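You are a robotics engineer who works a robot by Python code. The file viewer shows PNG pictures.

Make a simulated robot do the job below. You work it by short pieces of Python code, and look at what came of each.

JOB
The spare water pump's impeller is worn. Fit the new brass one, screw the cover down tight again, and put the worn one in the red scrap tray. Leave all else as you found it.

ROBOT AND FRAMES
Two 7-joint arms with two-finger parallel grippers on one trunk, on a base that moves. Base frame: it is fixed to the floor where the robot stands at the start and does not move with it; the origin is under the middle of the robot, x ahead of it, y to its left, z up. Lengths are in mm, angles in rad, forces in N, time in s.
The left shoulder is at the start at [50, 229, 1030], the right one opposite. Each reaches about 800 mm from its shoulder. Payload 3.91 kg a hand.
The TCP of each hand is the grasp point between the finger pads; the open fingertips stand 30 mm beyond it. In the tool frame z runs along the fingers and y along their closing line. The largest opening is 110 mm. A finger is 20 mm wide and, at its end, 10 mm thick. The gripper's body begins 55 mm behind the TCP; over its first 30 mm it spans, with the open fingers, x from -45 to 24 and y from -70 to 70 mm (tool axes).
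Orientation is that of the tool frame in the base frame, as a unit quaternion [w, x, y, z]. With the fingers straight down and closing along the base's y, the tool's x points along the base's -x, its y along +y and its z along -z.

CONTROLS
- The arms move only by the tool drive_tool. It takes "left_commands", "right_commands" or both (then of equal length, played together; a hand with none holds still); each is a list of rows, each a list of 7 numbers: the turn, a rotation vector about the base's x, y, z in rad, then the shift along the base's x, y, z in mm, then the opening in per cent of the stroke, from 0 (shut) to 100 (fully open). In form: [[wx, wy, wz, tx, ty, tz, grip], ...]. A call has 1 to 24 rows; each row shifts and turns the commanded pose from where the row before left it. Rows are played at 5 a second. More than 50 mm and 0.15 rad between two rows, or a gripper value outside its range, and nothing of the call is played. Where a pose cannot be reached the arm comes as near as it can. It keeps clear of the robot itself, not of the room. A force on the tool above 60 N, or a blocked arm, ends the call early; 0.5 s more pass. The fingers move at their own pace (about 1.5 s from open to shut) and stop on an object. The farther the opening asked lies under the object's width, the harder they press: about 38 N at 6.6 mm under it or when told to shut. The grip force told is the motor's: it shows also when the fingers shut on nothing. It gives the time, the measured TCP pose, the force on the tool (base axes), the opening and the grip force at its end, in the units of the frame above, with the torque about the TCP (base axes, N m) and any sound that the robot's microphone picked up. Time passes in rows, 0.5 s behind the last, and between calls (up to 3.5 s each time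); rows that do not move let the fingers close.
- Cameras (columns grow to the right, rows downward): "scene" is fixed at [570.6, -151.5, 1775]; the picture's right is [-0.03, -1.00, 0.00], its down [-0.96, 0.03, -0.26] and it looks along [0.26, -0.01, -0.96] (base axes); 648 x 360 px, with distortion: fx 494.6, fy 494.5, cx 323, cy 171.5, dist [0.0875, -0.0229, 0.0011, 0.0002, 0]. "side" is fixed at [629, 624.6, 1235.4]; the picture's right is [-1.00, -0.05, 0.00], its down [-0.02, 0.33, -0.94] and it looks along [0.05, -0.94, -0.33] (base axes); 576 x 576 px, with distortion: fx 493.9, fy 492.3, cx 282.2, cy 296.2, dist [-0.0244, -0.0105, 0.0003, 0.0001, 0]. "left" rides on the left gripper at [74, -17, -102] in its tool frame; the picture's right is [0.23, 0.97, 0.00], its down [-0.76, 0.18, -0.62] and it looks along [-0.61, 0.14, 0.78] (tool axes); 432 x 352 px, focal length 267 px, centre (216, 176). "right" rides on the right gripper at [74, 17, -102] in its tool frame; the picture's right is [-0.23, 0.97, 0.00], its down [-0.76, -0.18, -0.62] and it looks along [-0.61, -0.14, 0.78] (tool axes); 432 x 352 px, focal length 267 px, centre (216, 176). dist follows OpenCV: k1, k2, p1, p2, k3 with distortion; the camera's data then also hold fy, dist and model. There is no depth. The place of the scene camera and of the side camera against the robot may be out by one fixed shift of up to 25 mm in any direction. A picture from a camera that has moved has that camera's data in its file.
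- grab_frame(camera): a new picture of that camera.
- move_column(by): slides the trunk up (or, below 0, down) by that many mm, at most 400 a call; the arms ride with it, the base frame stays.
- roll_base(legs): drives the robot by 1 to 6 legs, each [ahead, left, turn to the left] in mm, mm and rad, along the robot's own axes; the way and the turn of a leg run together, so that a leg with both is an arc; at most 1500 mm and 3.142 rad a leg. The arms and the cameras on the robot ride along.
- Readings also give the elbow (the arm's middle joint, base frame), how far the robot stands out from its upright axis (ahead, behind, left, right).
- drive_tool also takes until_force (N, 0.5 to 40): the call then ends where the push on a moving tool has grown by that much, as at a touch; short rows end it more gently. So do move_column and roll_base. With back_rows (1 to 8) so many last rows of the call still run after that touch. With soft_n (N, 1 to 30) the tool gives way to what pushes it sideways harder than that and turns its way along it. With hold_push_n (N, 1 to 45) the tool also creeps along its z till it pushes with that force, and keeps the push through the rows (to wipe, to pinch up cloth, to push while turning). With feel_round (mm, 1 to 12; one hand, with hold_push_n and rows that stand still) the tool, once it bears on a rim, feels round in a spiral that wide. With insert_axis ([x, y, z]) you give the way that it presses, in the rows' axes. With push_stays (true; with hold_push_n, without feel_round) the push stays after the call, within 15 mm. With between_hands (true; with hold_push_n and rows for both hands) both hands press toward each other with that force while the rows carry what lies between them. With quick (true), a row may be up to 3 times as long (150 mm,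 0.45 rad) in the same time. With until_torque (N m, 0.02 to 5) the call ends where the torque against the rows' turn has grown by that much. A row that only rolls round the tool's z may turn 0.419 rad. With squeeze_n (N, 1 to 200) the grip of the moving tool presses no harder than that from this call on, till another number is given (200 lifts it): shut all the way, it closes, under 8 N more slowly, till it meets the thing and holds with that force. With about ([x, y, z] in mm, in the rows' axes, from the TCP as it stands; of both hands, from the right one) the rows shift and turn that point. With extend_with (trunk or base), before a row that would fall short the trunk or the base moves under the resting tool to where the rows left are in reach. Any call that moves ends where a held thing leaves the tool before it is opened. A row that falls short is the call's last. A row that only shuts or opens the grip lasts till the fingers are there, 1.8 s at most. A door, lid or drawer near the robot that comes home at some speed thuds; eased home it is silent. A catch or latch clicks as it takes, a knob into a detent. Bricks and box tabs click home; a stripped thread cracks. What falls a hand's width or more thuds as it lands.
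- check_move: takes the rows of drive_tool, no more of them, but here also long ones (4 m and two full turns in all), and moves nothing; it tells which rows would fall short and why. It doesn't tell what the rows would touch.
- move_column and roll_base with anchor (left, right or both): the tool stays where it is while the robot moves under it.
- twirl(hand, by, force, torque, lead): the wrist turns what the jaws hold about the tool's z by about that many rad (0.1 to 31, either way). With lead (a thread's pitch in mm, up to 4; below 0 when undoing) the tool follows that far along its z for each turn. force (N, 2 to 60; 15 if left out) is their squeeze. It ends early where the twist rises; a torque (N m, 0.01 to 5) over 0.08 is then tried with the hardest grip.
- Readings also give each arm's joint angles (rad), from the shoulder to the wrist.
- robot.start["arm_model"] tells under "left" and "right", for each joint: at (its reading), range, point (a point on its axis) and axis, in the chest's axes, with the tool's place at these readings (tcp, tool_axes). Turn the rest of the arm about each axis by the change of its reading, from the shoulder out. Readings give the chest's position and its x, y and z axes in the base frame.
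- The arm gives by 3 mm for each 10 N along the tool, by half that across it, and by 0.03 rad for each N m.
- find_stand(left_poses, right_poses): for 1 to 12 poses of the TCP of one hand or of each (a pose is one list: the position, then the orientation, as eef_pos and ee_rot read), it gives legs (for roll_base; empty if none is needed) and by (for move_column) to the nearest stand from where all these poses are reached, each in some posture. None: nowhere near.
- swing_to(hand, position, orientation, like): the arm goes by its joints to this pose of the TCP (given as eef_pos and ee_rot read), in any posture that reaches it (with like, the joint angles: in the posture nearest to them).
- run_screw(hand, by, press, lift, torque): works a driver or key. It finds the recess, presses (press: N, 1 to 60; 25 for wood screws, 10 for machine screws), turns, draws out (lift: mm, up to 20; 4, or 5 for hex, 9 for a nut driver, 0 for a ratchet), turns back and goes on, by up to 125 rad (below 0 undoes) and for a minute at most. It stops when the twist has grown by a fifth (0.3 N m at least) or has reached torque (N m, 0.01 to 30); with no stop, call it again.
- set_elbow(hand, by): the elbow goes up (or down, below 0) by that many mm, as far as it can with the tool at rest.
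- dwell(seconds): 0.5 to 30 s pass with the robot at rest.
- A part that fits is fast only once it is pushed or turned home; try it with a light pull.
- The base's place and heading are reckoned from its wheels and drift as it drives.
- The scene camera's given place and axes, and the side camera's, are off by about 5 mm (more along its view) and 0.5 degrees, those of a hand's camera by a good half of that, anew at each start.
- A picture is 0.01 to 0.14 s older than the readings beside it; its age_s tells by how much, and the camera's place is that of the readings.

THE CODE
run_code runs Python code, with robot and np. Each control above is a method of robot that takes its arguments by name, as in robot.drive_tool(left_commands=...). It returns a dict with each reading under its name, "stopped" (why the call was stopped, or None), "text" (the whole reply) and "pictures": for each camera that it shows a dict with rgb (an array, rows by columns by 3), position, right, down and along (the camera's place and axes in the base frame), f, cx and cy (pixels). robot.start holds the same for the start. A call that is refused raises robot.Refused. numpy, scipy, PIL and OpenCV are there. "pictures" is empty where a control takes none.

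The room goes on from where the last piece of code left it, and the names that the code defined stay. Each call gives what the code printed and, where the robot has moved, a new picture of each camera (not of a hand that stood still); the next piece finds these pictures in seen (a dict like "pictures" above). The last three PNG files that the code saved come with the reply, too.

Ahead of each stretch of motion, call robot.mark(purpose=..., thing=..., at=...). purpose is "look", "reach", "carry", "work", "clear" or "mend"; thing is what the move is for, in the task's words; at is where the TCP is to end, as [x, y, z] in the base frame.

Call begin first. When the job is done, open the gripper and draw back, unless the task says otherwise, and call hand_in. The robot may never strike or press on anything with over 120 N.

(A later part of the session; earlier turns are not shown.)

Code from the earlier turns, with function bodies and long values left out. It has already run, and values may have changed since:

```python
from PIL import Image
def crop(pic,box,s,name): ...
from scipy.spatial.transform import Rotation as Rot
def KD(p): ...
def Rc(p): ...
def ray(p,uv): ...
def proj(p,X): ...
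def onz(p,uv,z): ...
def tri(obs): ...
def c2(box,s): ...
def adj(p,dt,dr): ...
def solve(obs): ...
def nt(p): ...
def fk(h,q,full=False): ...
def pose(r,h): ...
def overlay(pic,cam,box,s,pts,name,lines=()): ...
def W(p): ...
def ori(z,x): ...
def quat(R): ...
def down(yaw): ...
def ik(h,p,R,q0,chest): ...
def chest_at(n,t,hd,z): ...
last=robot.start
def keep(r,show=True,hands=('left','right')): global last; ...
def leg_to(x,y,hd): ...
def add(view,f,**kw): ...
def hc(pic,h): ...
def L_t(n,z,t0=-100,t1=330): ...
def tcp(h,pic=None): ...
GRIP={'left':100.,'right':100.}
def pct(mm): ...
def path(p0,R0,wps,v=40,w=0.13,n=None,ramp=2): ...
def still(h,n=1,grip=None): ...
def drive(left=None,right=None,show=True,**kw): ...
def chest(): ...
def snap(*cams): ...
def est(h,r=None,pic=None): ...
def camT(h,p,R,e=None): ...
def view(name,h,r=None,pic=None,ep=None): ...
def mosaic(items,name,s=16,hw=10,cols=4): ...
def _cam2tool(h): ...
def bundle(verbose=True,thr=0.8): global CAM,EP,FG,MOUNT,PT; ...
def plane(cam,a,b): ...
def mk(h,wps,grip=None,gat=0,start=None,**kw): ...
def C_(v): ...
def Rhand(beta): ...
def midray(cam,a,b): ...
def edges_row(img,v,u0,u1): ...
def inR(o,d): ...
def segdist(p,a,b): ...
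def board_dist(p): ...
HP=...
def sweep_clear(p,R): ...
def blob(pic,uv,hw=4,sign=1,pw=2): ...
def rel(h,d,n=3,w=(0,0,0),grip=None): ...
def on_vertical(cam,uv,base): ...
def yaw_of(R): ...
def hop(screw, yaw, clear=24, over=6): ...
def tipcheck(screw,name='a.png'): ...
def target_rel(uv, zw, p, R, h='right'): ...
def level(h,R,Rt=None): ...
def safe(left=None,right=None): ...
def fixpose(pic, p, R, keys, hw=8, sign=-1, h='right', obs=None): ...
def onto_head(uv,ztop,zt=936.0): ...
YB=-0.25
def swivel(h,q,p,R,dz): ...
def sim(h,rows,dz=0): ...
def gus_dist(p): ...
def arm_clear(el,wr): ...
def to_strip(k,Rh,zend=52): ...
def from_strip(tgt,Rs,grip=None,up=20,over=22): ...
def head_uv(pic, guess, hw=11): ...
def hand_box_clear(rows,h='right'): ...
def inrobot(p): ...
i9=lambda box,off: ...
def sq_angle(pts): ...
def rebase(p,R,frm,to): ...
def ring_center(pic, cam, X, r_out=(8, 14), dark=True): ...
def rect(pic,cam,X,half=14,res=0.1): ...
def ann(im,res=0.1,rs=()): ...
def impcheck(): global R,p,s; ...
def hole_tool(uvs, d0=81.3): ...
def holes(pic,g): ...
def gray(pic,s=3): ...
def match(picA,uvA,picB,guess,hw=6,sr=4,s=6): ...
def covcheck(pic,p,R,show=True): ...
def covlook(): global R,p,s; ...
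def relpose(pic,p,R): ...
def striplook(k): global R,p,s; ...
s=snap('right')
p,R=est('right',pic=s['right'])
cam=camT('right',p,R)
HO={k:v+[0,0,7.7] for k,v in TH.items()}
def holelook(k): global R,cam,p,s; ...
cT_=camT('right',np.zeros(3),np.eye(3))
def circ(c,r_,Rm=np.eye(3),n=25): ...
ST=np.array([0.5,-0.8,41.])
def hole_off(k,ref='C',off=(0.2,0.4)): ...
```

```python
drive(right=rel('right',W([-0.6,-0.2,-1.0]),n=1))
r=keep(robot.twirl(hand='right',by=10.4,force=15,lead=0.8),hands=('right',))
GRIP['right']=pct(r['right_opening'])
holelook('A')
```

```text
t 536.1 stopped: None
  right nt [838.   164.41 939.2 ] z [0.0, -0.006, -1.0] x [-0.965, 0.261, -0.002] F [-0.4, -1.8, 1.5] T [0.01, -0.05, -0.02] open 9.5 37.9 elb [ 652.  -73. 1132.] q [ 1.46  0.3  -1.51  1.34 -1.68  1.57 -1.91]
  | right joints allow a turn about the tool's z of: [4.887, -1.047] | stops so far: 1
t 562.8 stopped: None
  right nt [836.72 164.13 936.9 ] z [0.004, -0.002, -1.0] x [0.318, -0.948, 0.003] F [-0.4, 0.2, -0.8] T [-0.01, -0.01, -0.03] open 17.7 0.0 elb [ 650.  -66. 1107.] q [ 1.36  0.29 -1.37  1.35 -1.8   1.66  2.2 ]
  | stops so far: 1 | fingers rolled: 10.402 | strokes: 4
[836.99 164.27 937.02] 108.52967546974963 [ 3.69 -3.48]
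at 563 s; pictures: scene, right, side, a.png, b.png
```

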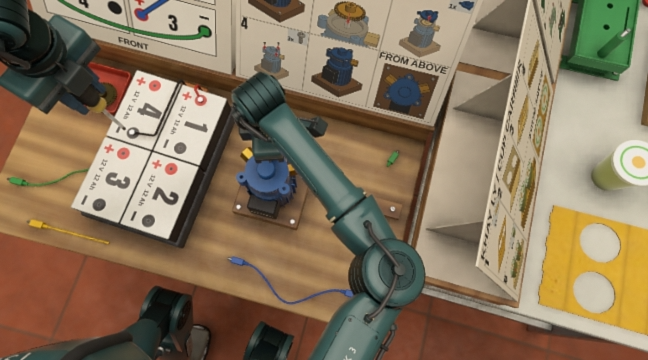

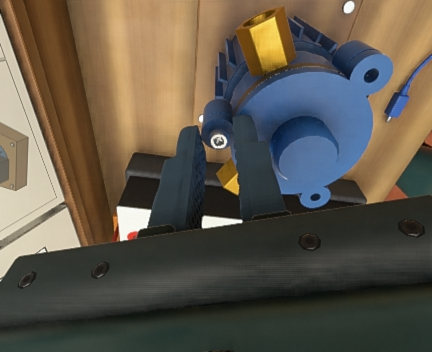

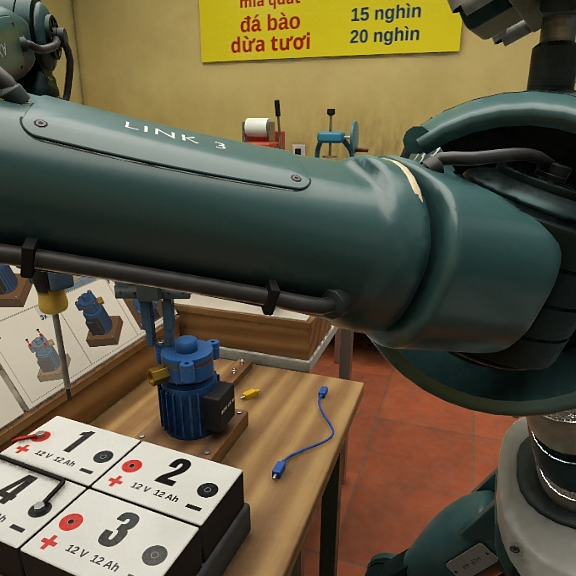

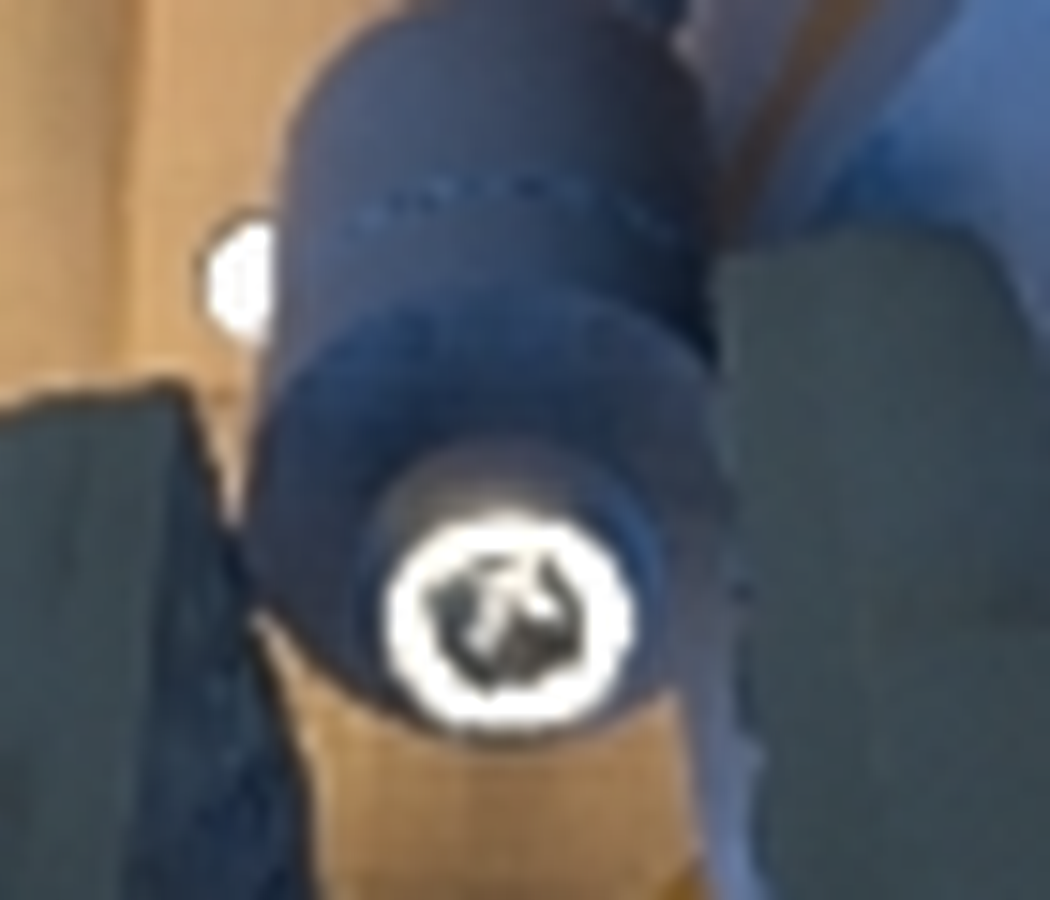

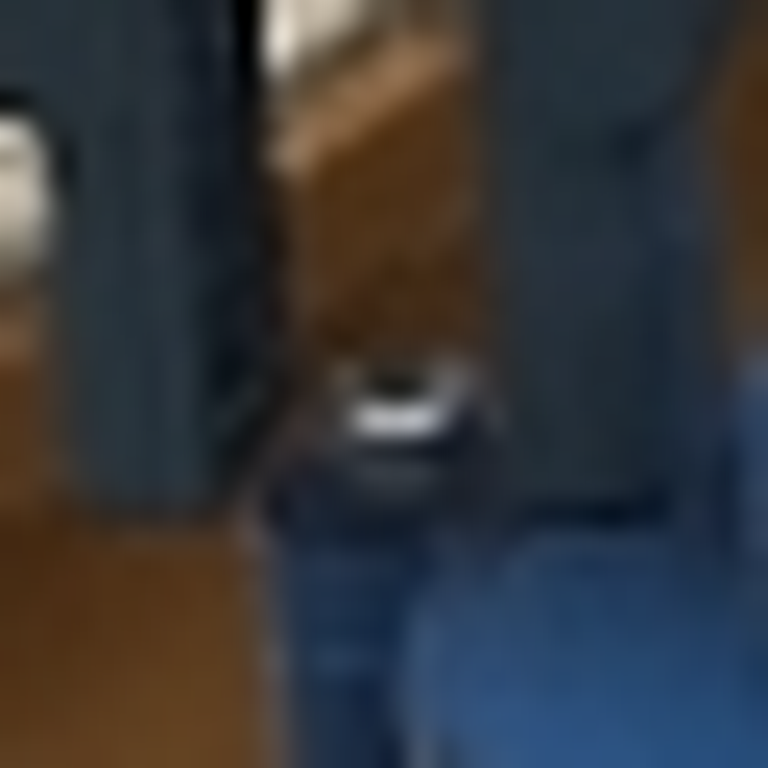

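```python
def spin_path(h,wps,yaw_tot,Rend,n,grip,ramp=2.5,v=27,lead=0):
    # positions along wps, with a steady roll about the vertical spread over the rows
    p,R=est(h); a=path(p,np.eye(3),[(w_,np.eye(3)) for w_ in wps],v=v,n=n,ramp=ramp)
    k=np.arange(n)+.5; sp=np.minimum(1,np.minimum(k-lead,n-k)/1.0).clip(0,None); sp=sp/sp.sum()
    Rz=Rot.from_rotvec([0,0,yaw_tot]).as_matrix(); tilt=Rot.from_matrix(Rend@(Rz@R).T).as_rotvec()
    rows=[]; Rc_=R.copy(); cum=np.cumsum(sp)
    for i in range(n):
        Rn=Rot.from_rotvec(tilt*cum[i]).as_matrix()@Rot.from_rotvec([0,0,yaw_tot*cum[i]]).as_matrix()@R
        rows.append([float(x) for x in list(Rot.from_matrix(Rn@Rc_.T).as_rotvec())+a[i][3:]+[grip]]); Rc_=Rn
    return rows
def to_strip2(k,Rh,yaw_end,n,grip,zend=50):
    p,R=est('right'); pn=nt(p); goal=PT[k]-Rh[:,2]*zend
    tot=(yaw_end-yaw_of(R))%(2*np.pi)
    wps=[p+[0,0,14],p+[0,0,30],W([(pn[0]+815)/2+5,60,965 if pn[1]>150 else 955]),W([816,min(-8,nt(goal)[1]+35),850]),goal]
    return spin_path('right',wps,tot,Rh,n,grip)
R2h=down(np.radians(-95))
rows=to_strip2('h2',R2h,np.radians(-95),20,pct(20))
print(len(rows),max(np.linalg.norm(r_[:3]) for r_ in rows),safe(right=rows),sim('right',rows),hand_box_clear(rows))
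pp,RR=est('right')
for r_ in rows:
    pp=pp+r_[3:6]; RR=Rot.from_rotvec(r_[:3]).as_matrix()@RR; print(nt(pp).round(),round(np.degrees(yaw_of(RR))),'cam',nt(pp+RR@[95,17,-102]).round())
print(HP)
```

```text
20 0.1437327205444606 True min clearance to board 27, ik err 0.0, elbow [ 565. -190. 1079.] q [ 1.21  0.76 -1.55  1.39 -1.8   1.3  -0.89] 45.383512162545856
[837. 164. 941.] 113 cam [ 857.   70. 1043.]
[837. 164. 952.] 121 cam [ 871.   74. 1054.]
[837. 164. 967.] 129 cam [ 883.   80. 1069.]
[837. 155. 967.] 137 cam [ 894.   78. 1069.]
[836. 136. 967.] 146 cam [ 904.   68. 1069.]
[835. 112. 966.] 154 cam [ 912.   55. 1069.]
[833.  87. 966.] 162 cam [ 918.   42. 1068.]
[832.  66. 965.] 170 cam [ 922.   34. 1068.]
[830.  53. 963.] 179 cam [ 924.   33. 1066.]
[828.  42. 955.] -173 cam [ 923.   36. 1057.]
[825.  32. 940.] -165 cam [ 921.   40. 1043.]
[823.  23. 922.] -157 cam [ 916.   45. 1025.]
[820.  14. 902.] -149 cam [ 910.   49. 1005.]
[818.   6. 882.] -140 cam [902.  53. 984.]
[817.  -4. 862.] -132 cam [893.  55. 965.]
[816. -14. 846.] -124 cam [883.  55. 948.]
[815. -25. 831.] -116 cam [872.  53. 933.]
[816. -37. 817.] -107 cam [860.  49. 919.]
[816. -44. 808.] -99 cam [848.  47. 910.]
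[816. -46. 805.] -95 cam [841.  47. 907.]
[[   0.    0.   30.]
 [  24.   56.  -55.]
 [  24.  -56.  -55.]
 [ -24.   56.  -55.]
 [ -24.  -56.  -55.]
 [ -45.    0.  -62.]
 [ -45.    0. -100.]
 [ -24.   50. -100.]
 [ -24.  -50. -100.]
 [  24.   50. -100.]
 [  24.  -50. -100.]
 [  95.   17. -102.]
 [ -50.    0. -190.]
 [   0.   55. -190.]
 [   0.  -55. -190.]
 [  50.    0. -190.]]
at 563 s; pictures: scene, side
```

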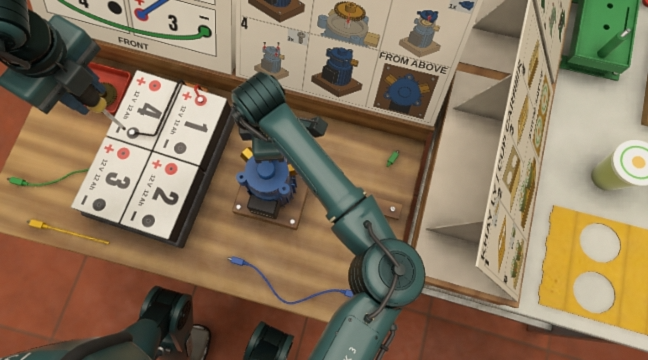

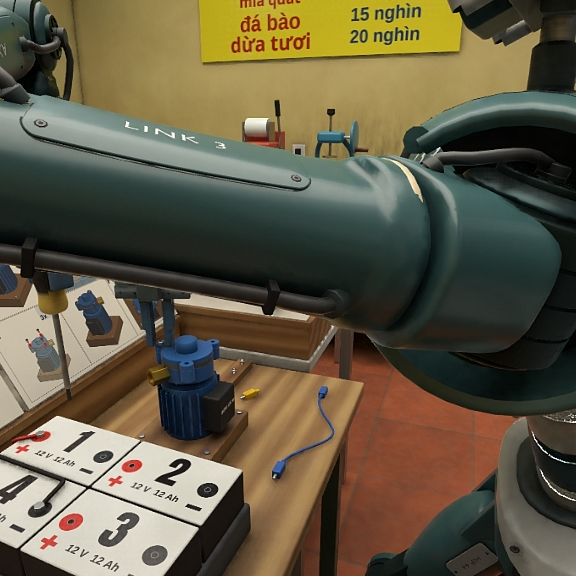

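```python
robot.mark(purpose='reach',thing='second cover screw',at=[float(x) for x in PT['h2']+[0,0,33]])
drive(right=rows)
striplook('h2')
cam=camT('right',p,R)
t=[ann(rect(s['right'],cam,np.r_[PT[k][:2],z],half=10,res=.05),res=.05,rs=(r_,)) for k,z,r_ in(('h1',755.5,3.6),('h2',762.8,4.75),('h3',762.8,4.75))]
Image.fromarray(np.hstack(t)).save('c.png')
```

```text
t 567.3 stopped: None
  right nt [817.16 -46.67 804.2 ] z [0.005, 0.003, -1.0] x [0.082, 0.997, 0.004] F [0.4, 0.0, 1.1] T [0.01, 0.01, 0.03] open 20.0 0.1 elb [ 566. -192. 1076.] q [ 1.2   0.76 -1.53  1.39 -1.8   1.31 -0.9 ]
  | right joints allow a turn about the tool's z of: [4.014, -2.094] | stops so far: 1
[817.19 -46.87 804.71] -94.72664056406686
at 567 s; pictures: scene, right, side, a.png, b.png, c.png
```

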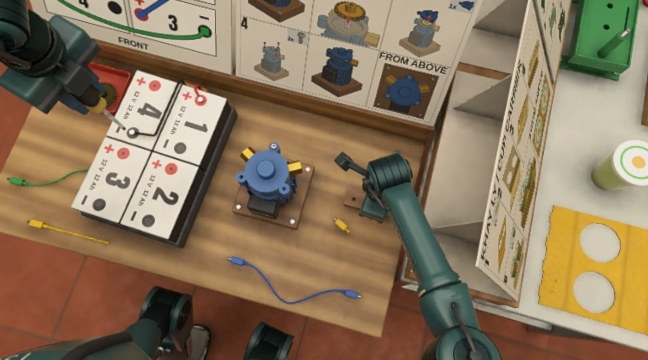

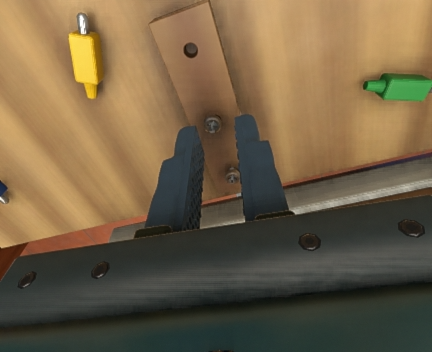

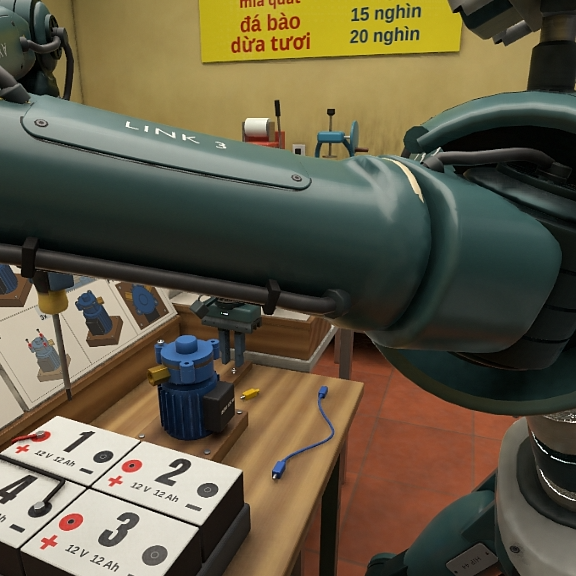

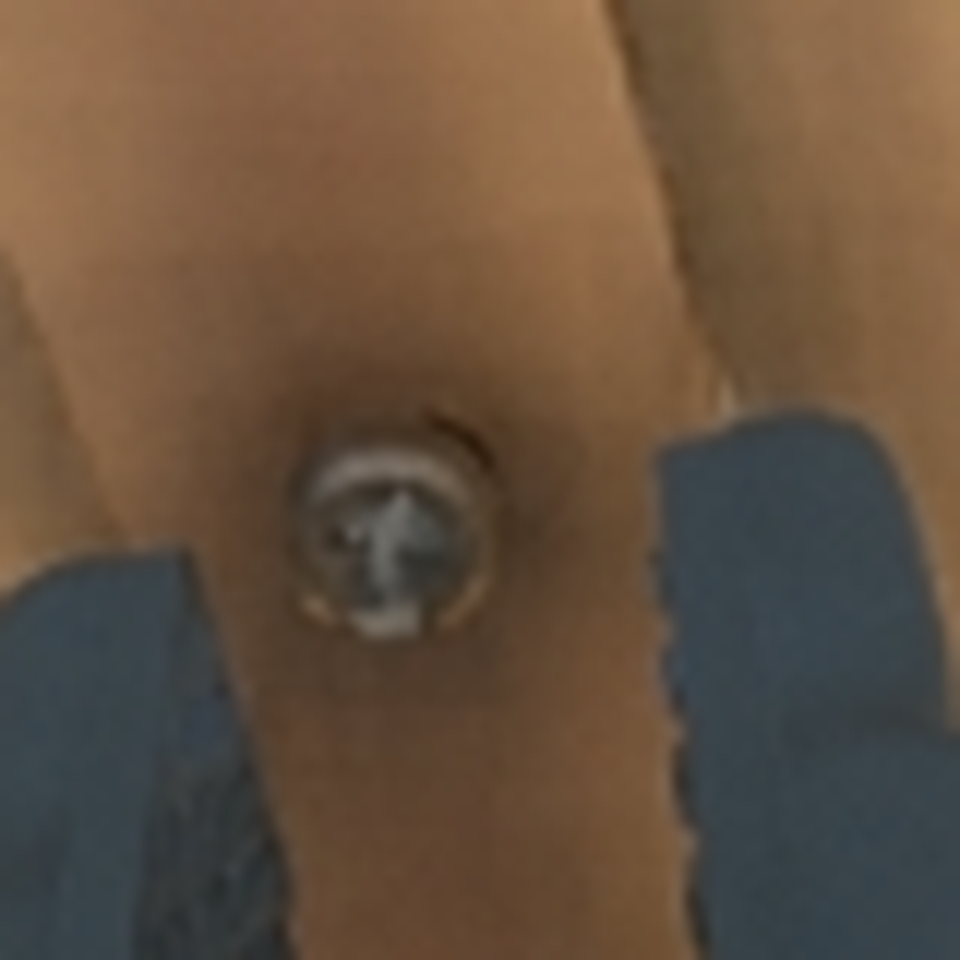

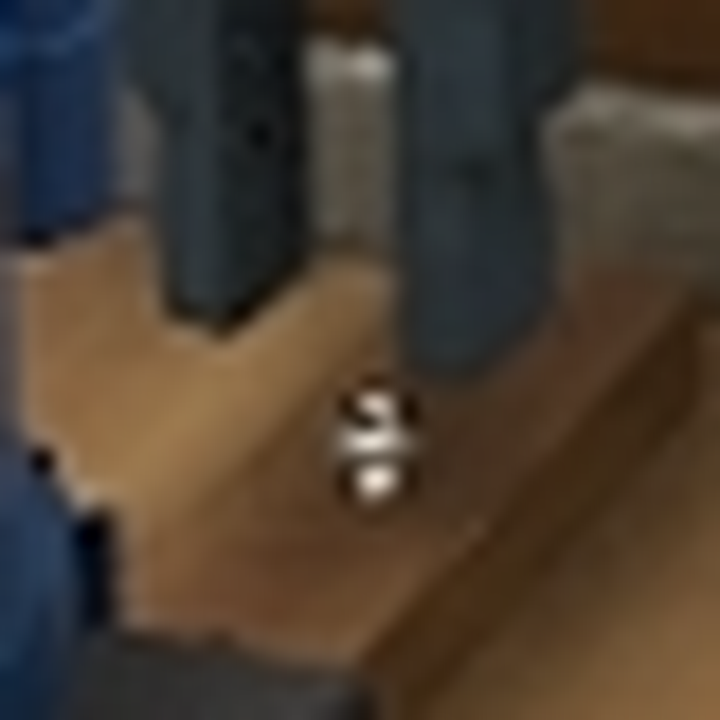

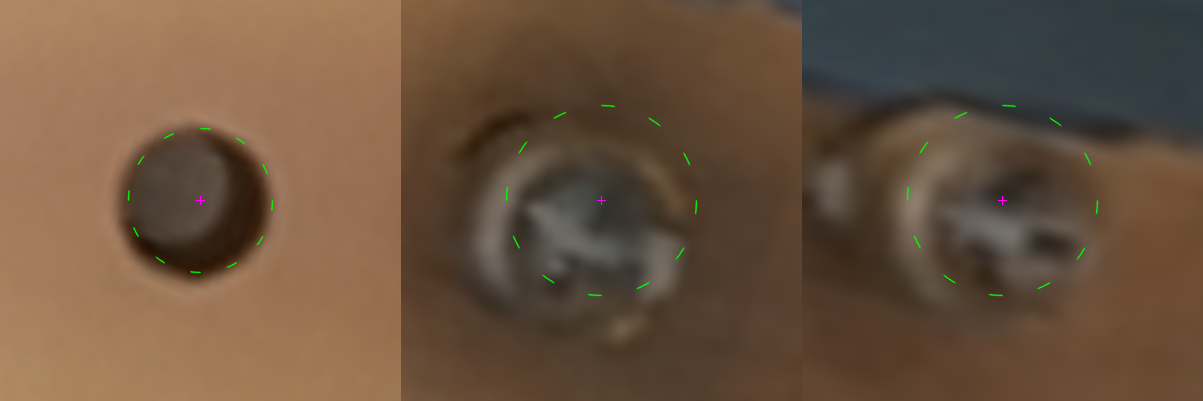

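```python
d=onto_head(c2((180,80),12)(390,556),762.8,zt=787.6)
d=d*[.85,.85,1]
drive(right=rel('right',d*[1,1,0]+[0,0,-7],n=2)+rel('right',[0,0,d[2]+7],n=3))
s=snap('right'); p,R=est('right',pic=s['right']); cam=camT('right',p,R); print(nt(p))
overlay(s['right'],cam,(190,112,246,168),16,[],'a.png',[circ(p+R@[0,YB,p[2]-762.8],4.75,R)])
```

```text
move [ -3.11   1.23 -17.11]
t 568.5 stopped: None
  right nt [814.54 -44.95 787.2 ] z [0.007, 0.002, -1.0] x [0.082, 0.997, 0.003] F [0.0, 0.2, 0.2] T [-0.04, -0.03, 0.01] open 20.0 0.0 elb [ 565. -187. 1069.] q [ 1.17  0.74 -1.54  1.37 -1.82  1.27 -0.9 ]
  | right joints allow a turn about the tool's z of: [4.014, -2.094] | stops so far: 1
[813.89 -44.98 787.29]
at 569 s; pictures: scene, right, side, a.png
```

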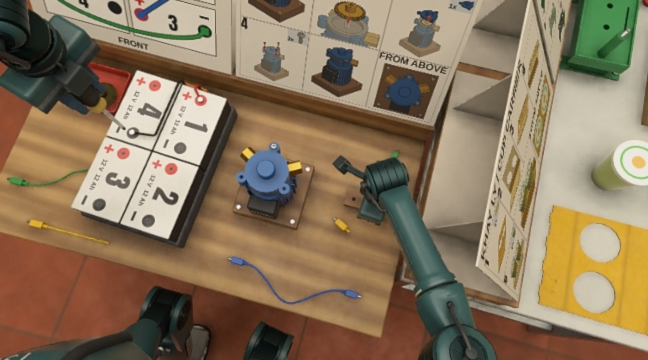

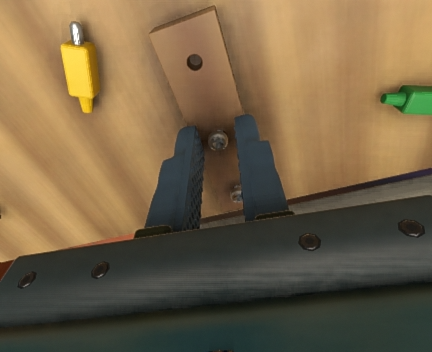

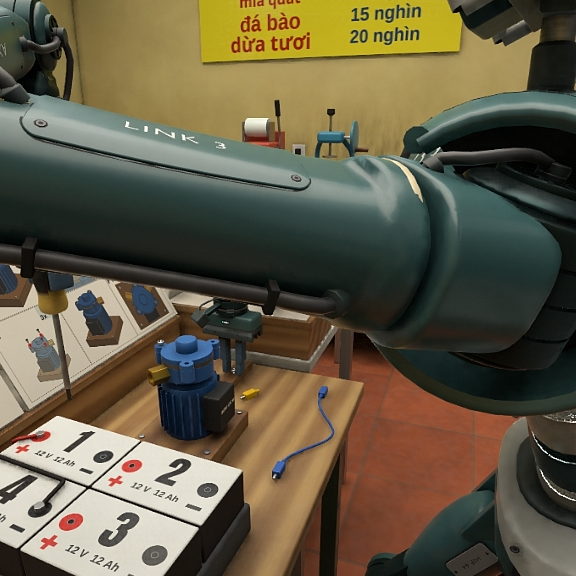

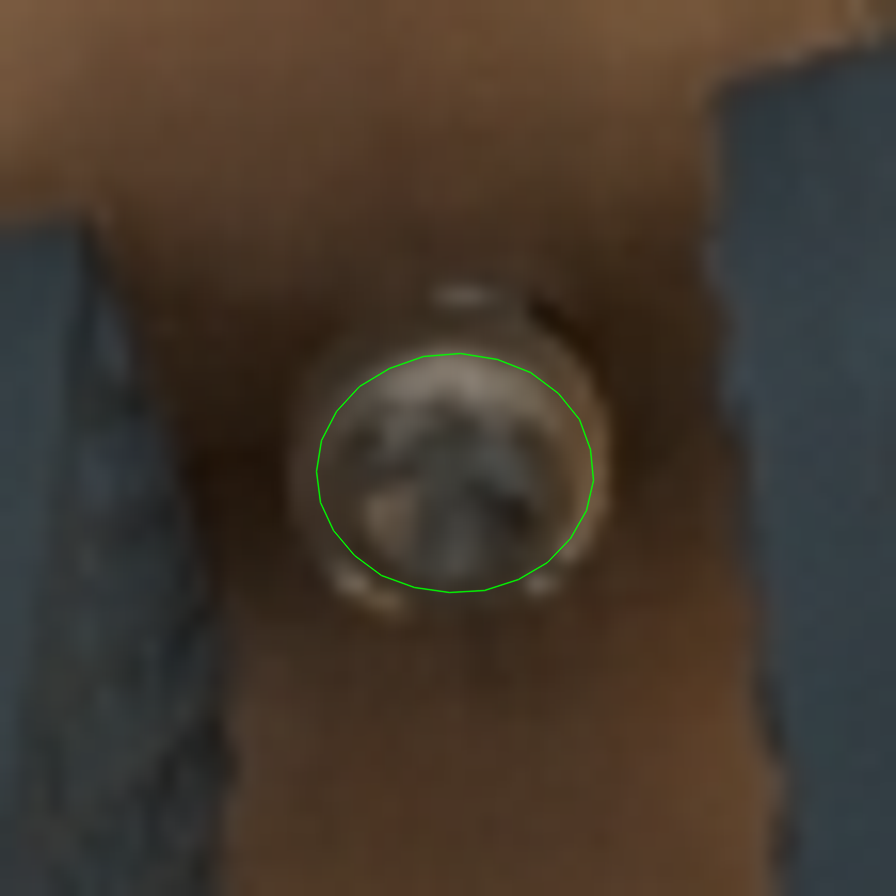

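```python
drive(right=still('right',1,0))
assert 8.5<last['right_opening']<10.6
RB=down(np.radians(-60))
tgt=W([767.4,204.8,949.3])
robot.mark(purpose='carry',thing='second cover screw into the near-left hole',at=[float(x) for x in W([767.4,204.8,938])])
rows=from_strip(tgt,RB,over=30)
print(len(rows),sim('right',rows),hand_box_clear(rows))
assert safe(right=rows)
drive(right=rows)
holelook('B')
def ear(k,tip=None):
    im=ann(rect(s['right'],cam,HO[k],half=24,res=.06),res=.06,rs=(3.5,10)); im=np.clip((im/255.)**.6*300-25,0,255).astype(np.uint8); return im
Image.fromarray(ear('B')).save('c.png')
```

```text
t 569.1 stopped: None
  right nt [814.45 -44.98 787.1 ] z [0.007, 0.002, -1.0] x [0.082, 0.997, 0.003] F [-0.1, -0.5, -0.7] T [-0.02, 0.0, 0.0] open 9.4 38.2 elb [ 565. -187. 1069.] q [ 1.17  0.74 -1.54  1.37 -1.82  1.27 -0.9 ]
  | right joints allow a turn about the tool's z of: [4.014, -2.094] | stops so far: 1
14 min clearance to board 29, ik err 0.0, elbow [ 650.  -72. 1128.] q [ 1.45  0.3  -1.49  1.62 -1.69  1.62 -0.86] 44.67056818404498
t 572.3 stopped: None
  right nt [766.83 204.97 950.  ] z [-0.002, -0.006, -1.0] x [-0.5, 0.866, -0.004] F [-0.4, 0.3, -0.5] T [-0.03, -0.02, 0.03] open 9.4 38.1 elb [ 649.  -71. 1133.] q [ 1.45  0.3  -1.5   1.62 -1.68  1.62 -0.85]
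  | right joints allow a turn about the tool's z of: [3.84, -2.094] | stops so far: 1
[766.82 205.1  949.86] -60.156395135666465 [-2.54 -4.13]
at 572 s; pictures: scene, right, side, a.png, b.png, c.png
```

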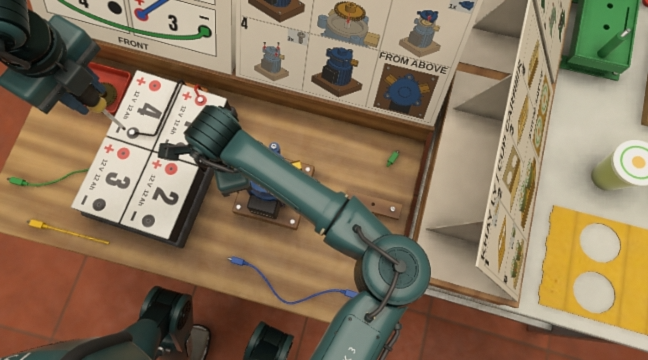

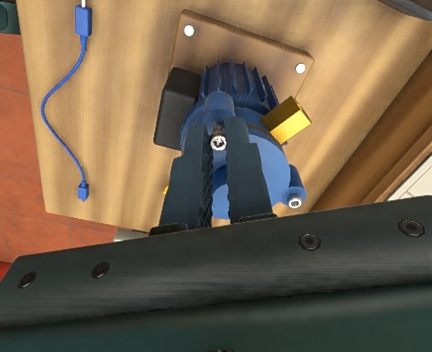

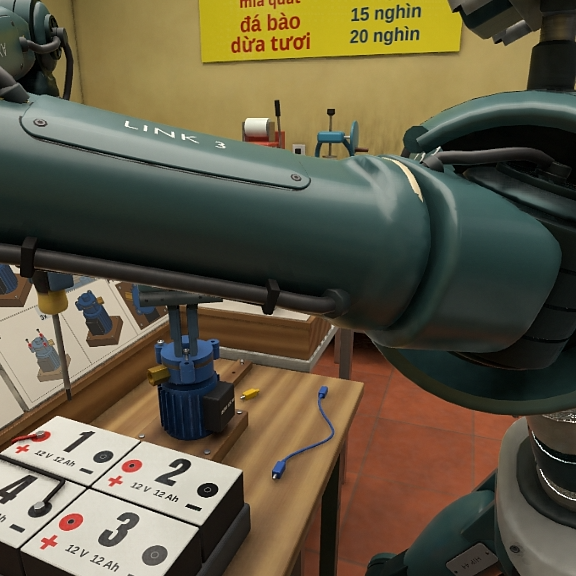

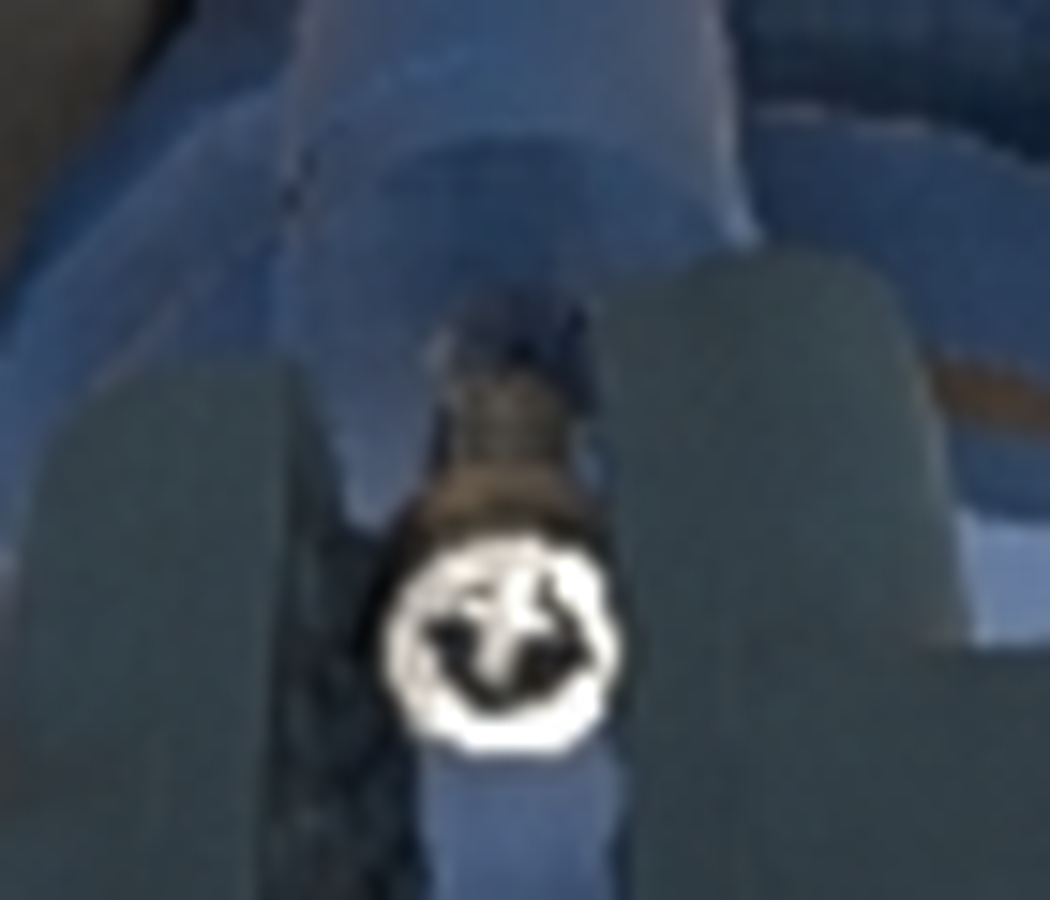

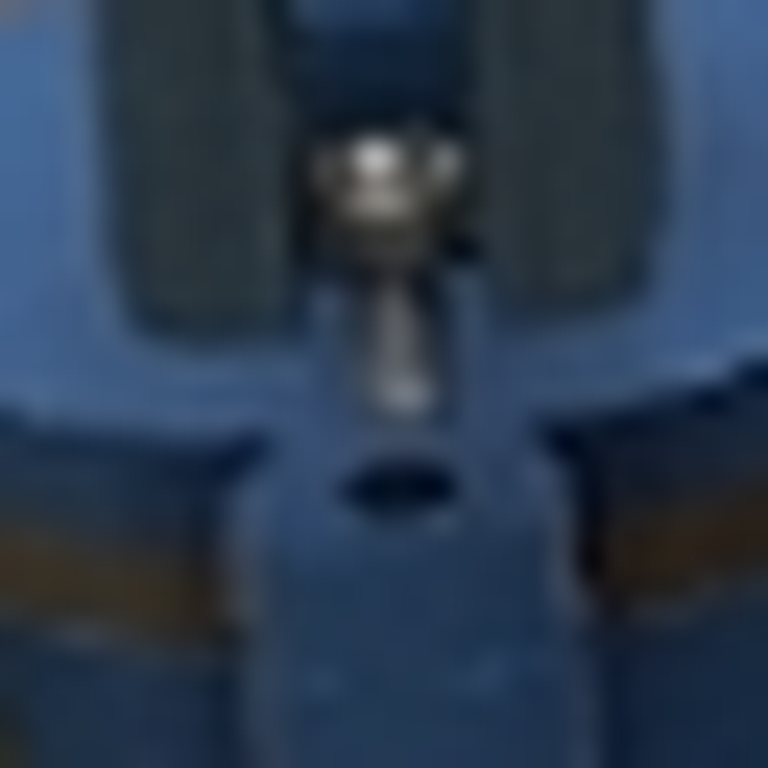

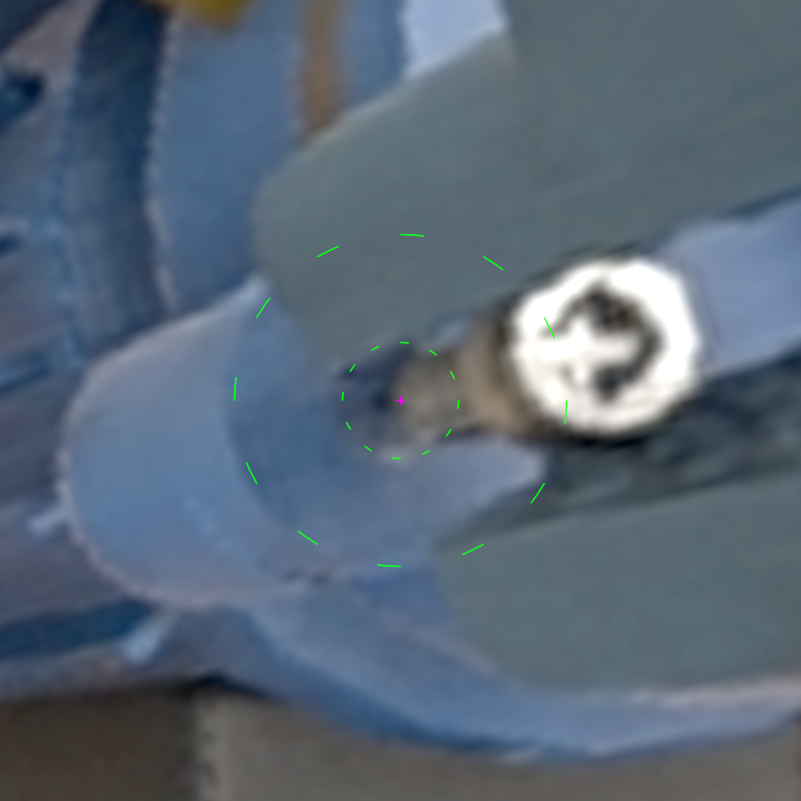

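```python
print('head',onz(cT_,(218.0,142.5),24.4)); ST=onz(cT_,(218.4,127.4),40.4); print('tip',ST)
tip=p+R@ST; print(nt(tip))
uA=head_uv(s['right'],(295,203),hw=7); print('A head',nt(onz(cam,uA,912.3)))
REFB=(s['right'],(p,R))
u,v=proj(CAM['D'],HO['B']+[0,0,6]).round().astype(int); fD=c2((u-16,v-16),24)
print('side hole',fD(399,487),'model',proj(CAM['D'],HO['B']),'side tip',fD(400,400),'model',proj(CAM['D'],tip))
```

```text
head [-0.77 -0.36 24.4 ]
tip [-0.24  0.06 40.4 ]
[766.89 204.75 909.46]
A head [837.51 163.93 912.3 ]
side hole (np.float64(186.125), np.float64(362.7916666666667)) model [186.19 362.99] side tip (np.float64(186.16666666666666), np.float64(359.1666666666667)) model [186.17 360.61]
at 572 s; pictures: none, as the robot has not moved
```

```python
def hole_offB():
    uA=head_uv(s['right'],proj(cam,W([837.5,163.9,912.3])),hw=7); dd=onz(cam,uA,912.3)-W([837.5,163.9,912.3])
    tip=p+R@ST; aim=W([767.3,204.6,905.4])+dd; print('ref off',nt(dd),'tip - aim',nt(tip-aim))
    g_=s['right']['rgb'].astype(float); g2=np.clip((g_/255)**.55*300-20,0,255).astype(np.uint8)
    overlay({'rgb':g2},cam,(198,106,238,152),22,[aim],'a.png',[circ(aim,3.5),circ(aim,10),circ(tip,2.5,R)]); return aim-tip
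drive(right=rel('right',W([0.3,0,-3.2]),n=2))
holelook('B'); d=hole_offB()
```

```text
t 573.0 stopped: None
  right nt [767.52 205.81 947.2 ] z [-0.001, -0.004, -1.0] x [-0.497, 0.868, -0.002] F [-0.1, -1.0, -0.2] T [-0.04, 0.01, -0.01] open 9.4 38.0 elb [ 652.  -71. 1127.] q [ 1.45  0.3  -1.5   1.62 -1.68  1.61 -0.85]
  | right joints allow a turn about the tool's z of: [3.84, -2.094] | stops so far: 1
[766.8  205.71 947.82] -60.2420558799989 [-1.9  -3.31]
ref off [ 0.3  -0.05  0.  ] tip - aim [-0.7   0.85  2.02]
at 573 s; pictures: scene, side, b.png, a.png
```

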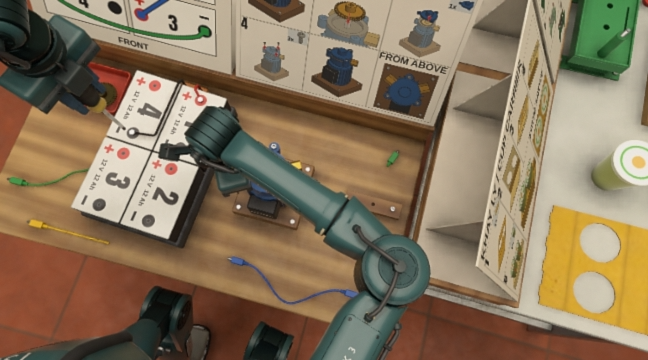

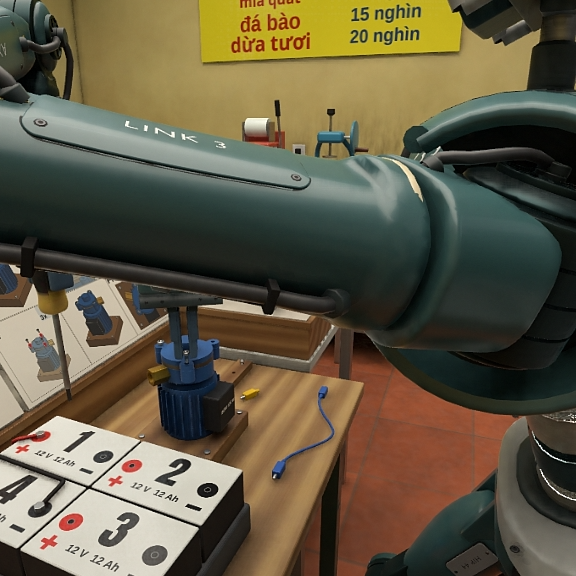

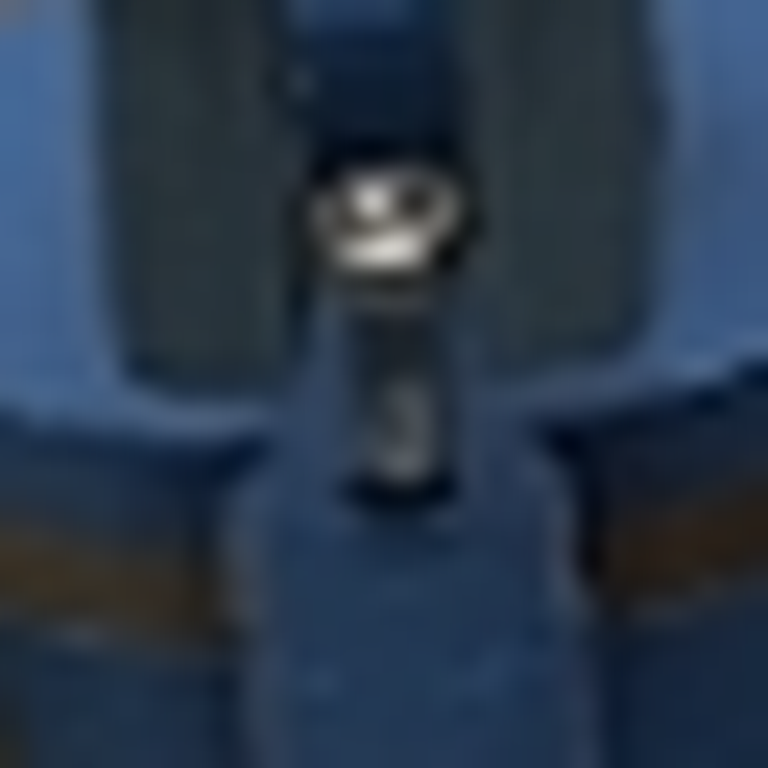

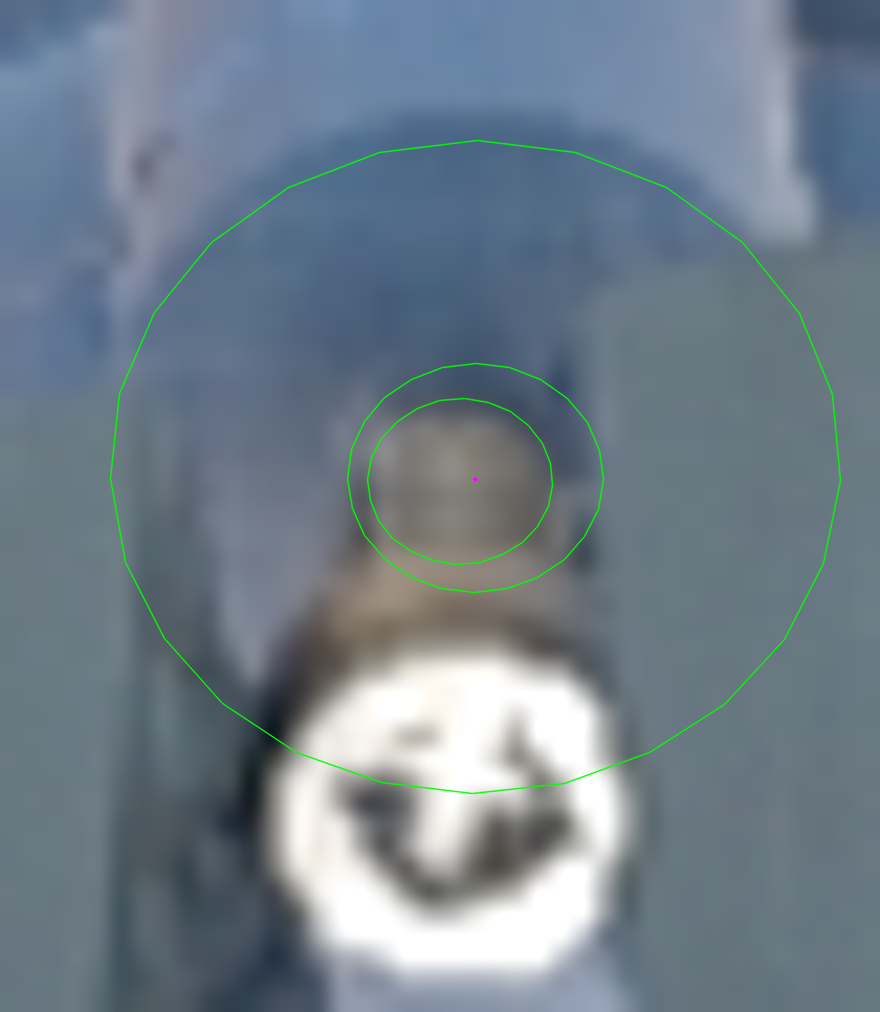

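```python
robot.mark(purpose='work',thing='start the second cover screw in its thread',at=[float(x) for x in W([767.2,205,938])])
drive(right=rel('right',W([0.2,-0.3,-10.2]),n=6),until_force=3)
holelook('B'); d=hole_offB()
```

```text
t 575.0 stopped: stopped in row 6 (right hand): the force on the tool changed by as much as was asked; the commanded pose now lies on the row's line, as far along as the tool got
  right nt [767.68 204.6  938.4 ] z [-0.003, -0.001, -1.0] x [-0.497, 0.868, 0.0] F [-1.2, 0.5, 0.5] T [0.07, -0.02, -0.01] open 9.4 38.7 elb [ 652.  -71. 1120.] q [ 1.44  0.3  -1.51  1.61 -1.7   1.6  -0.86]
  | right joints allow a turn about the tool's z of: [4.014, -2.094] | stops so far: 1 | stopped in row 6 (right hand): the force on the tool changed by as much as was asked; the commanded pose now lies on the row's line, as far along as the tool got
[766.91 205.31 938.12] -60.22974385148306 [-1.64 -2.2 ]
ref off [-1.21  2.47  0.  ] tip - aim [ 0.93 -2.03 -7.68]
at 575 s; pictures: scene, right, side, b.png, a.png
```

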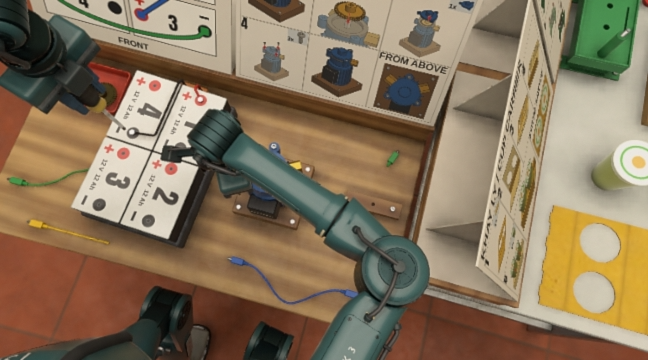

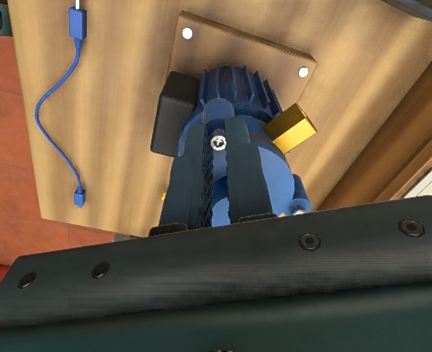

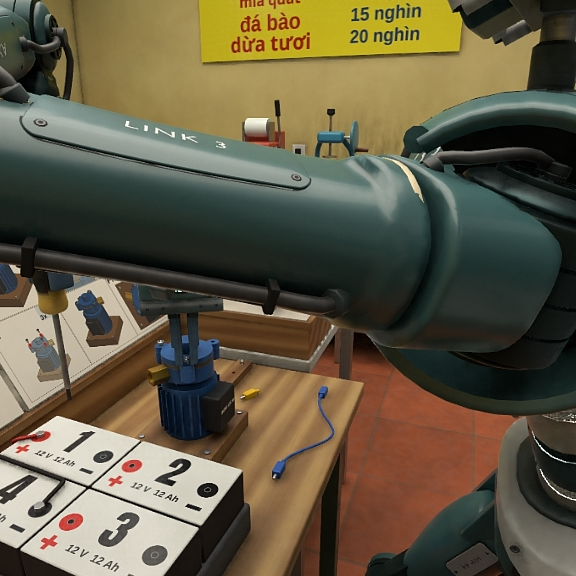

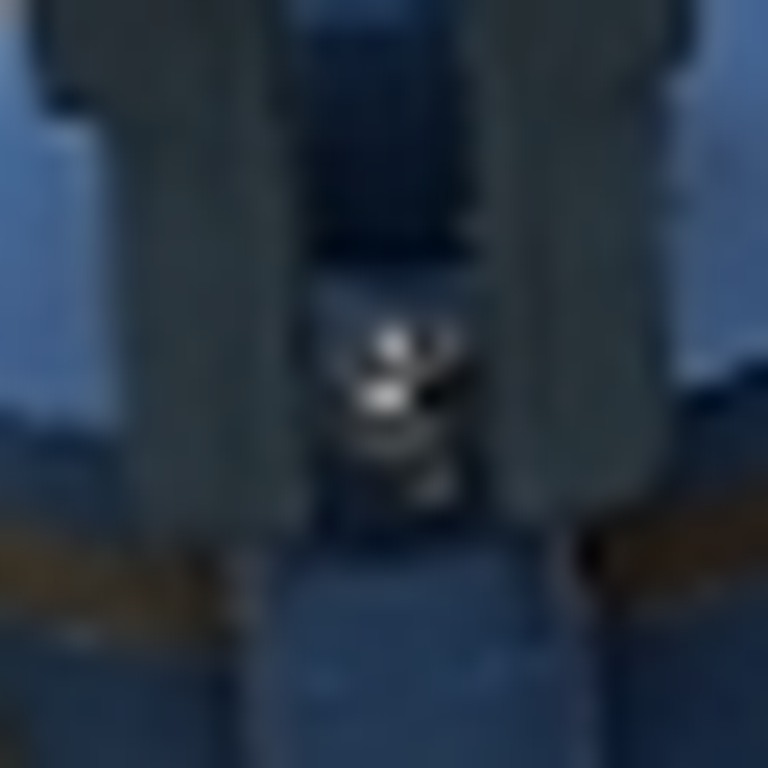

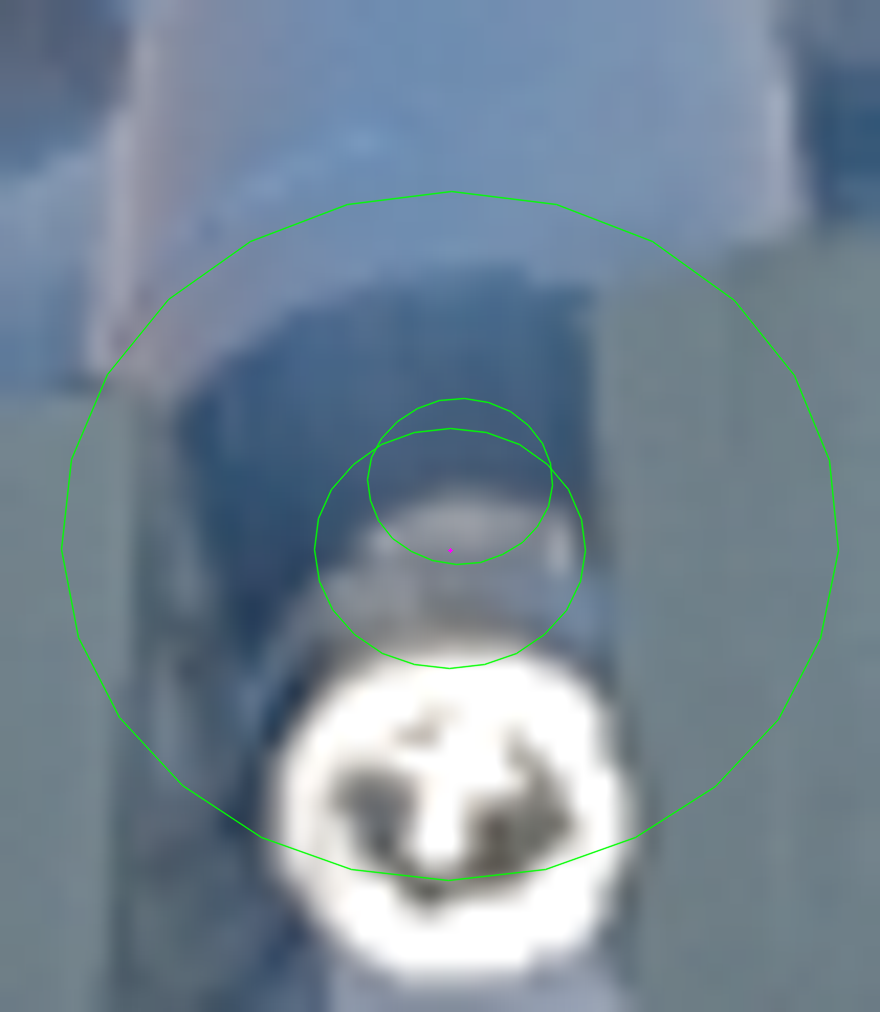

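```python
drive(right=rel('right',W([0,0,-0.7]),n=1))
r=keep(robot.twirl(hand='right',by=8.6,force=15,lead=0.8),hands=('right',))
GRIP['right']=pct(r['right_opening'])
holelook('B')
```

```text
t 575.4 stopped: None
  right nt [767.7  204.51 938.4 ] z [-0.003, -0.001, -1.0] x [-0.5, 0.866, 0.0] F [0.0, 3.4, 2.5] T [0.06, -0.01, 0.01] open 9.4 37.9 elb [ 652.  -71. 1120.] q [ 1.44  0.3  -1.51  1.62 -1.7   1.6  -0.86]
  | right joints allow a turn about the tool's z of: [4.014, -2.094] | stops so far: 1
t 600.5 stopped: None
  right nt [767.52 205.81 936.5 ] z [-0.004, -0.01, -1.0] x [0.975, -0.223, -0.001] F [-0.5, 0.4, 0.2] T [-0.02, 0.0, 0.0] open 17.9 0.0 elb [ 646.  -71. 1103.] q [ 1.36  0.29 -1.43  1.61 -1.77  1.67  1.45]
  | stops so far: 1 | fingers rolled: 8.604 | strokes: 4
[767.22 205.26 936.02] 167.06105463850758 [-4.09 -9.04]
at 601 s; pictures: scene, right, side, a.png, b.png
```

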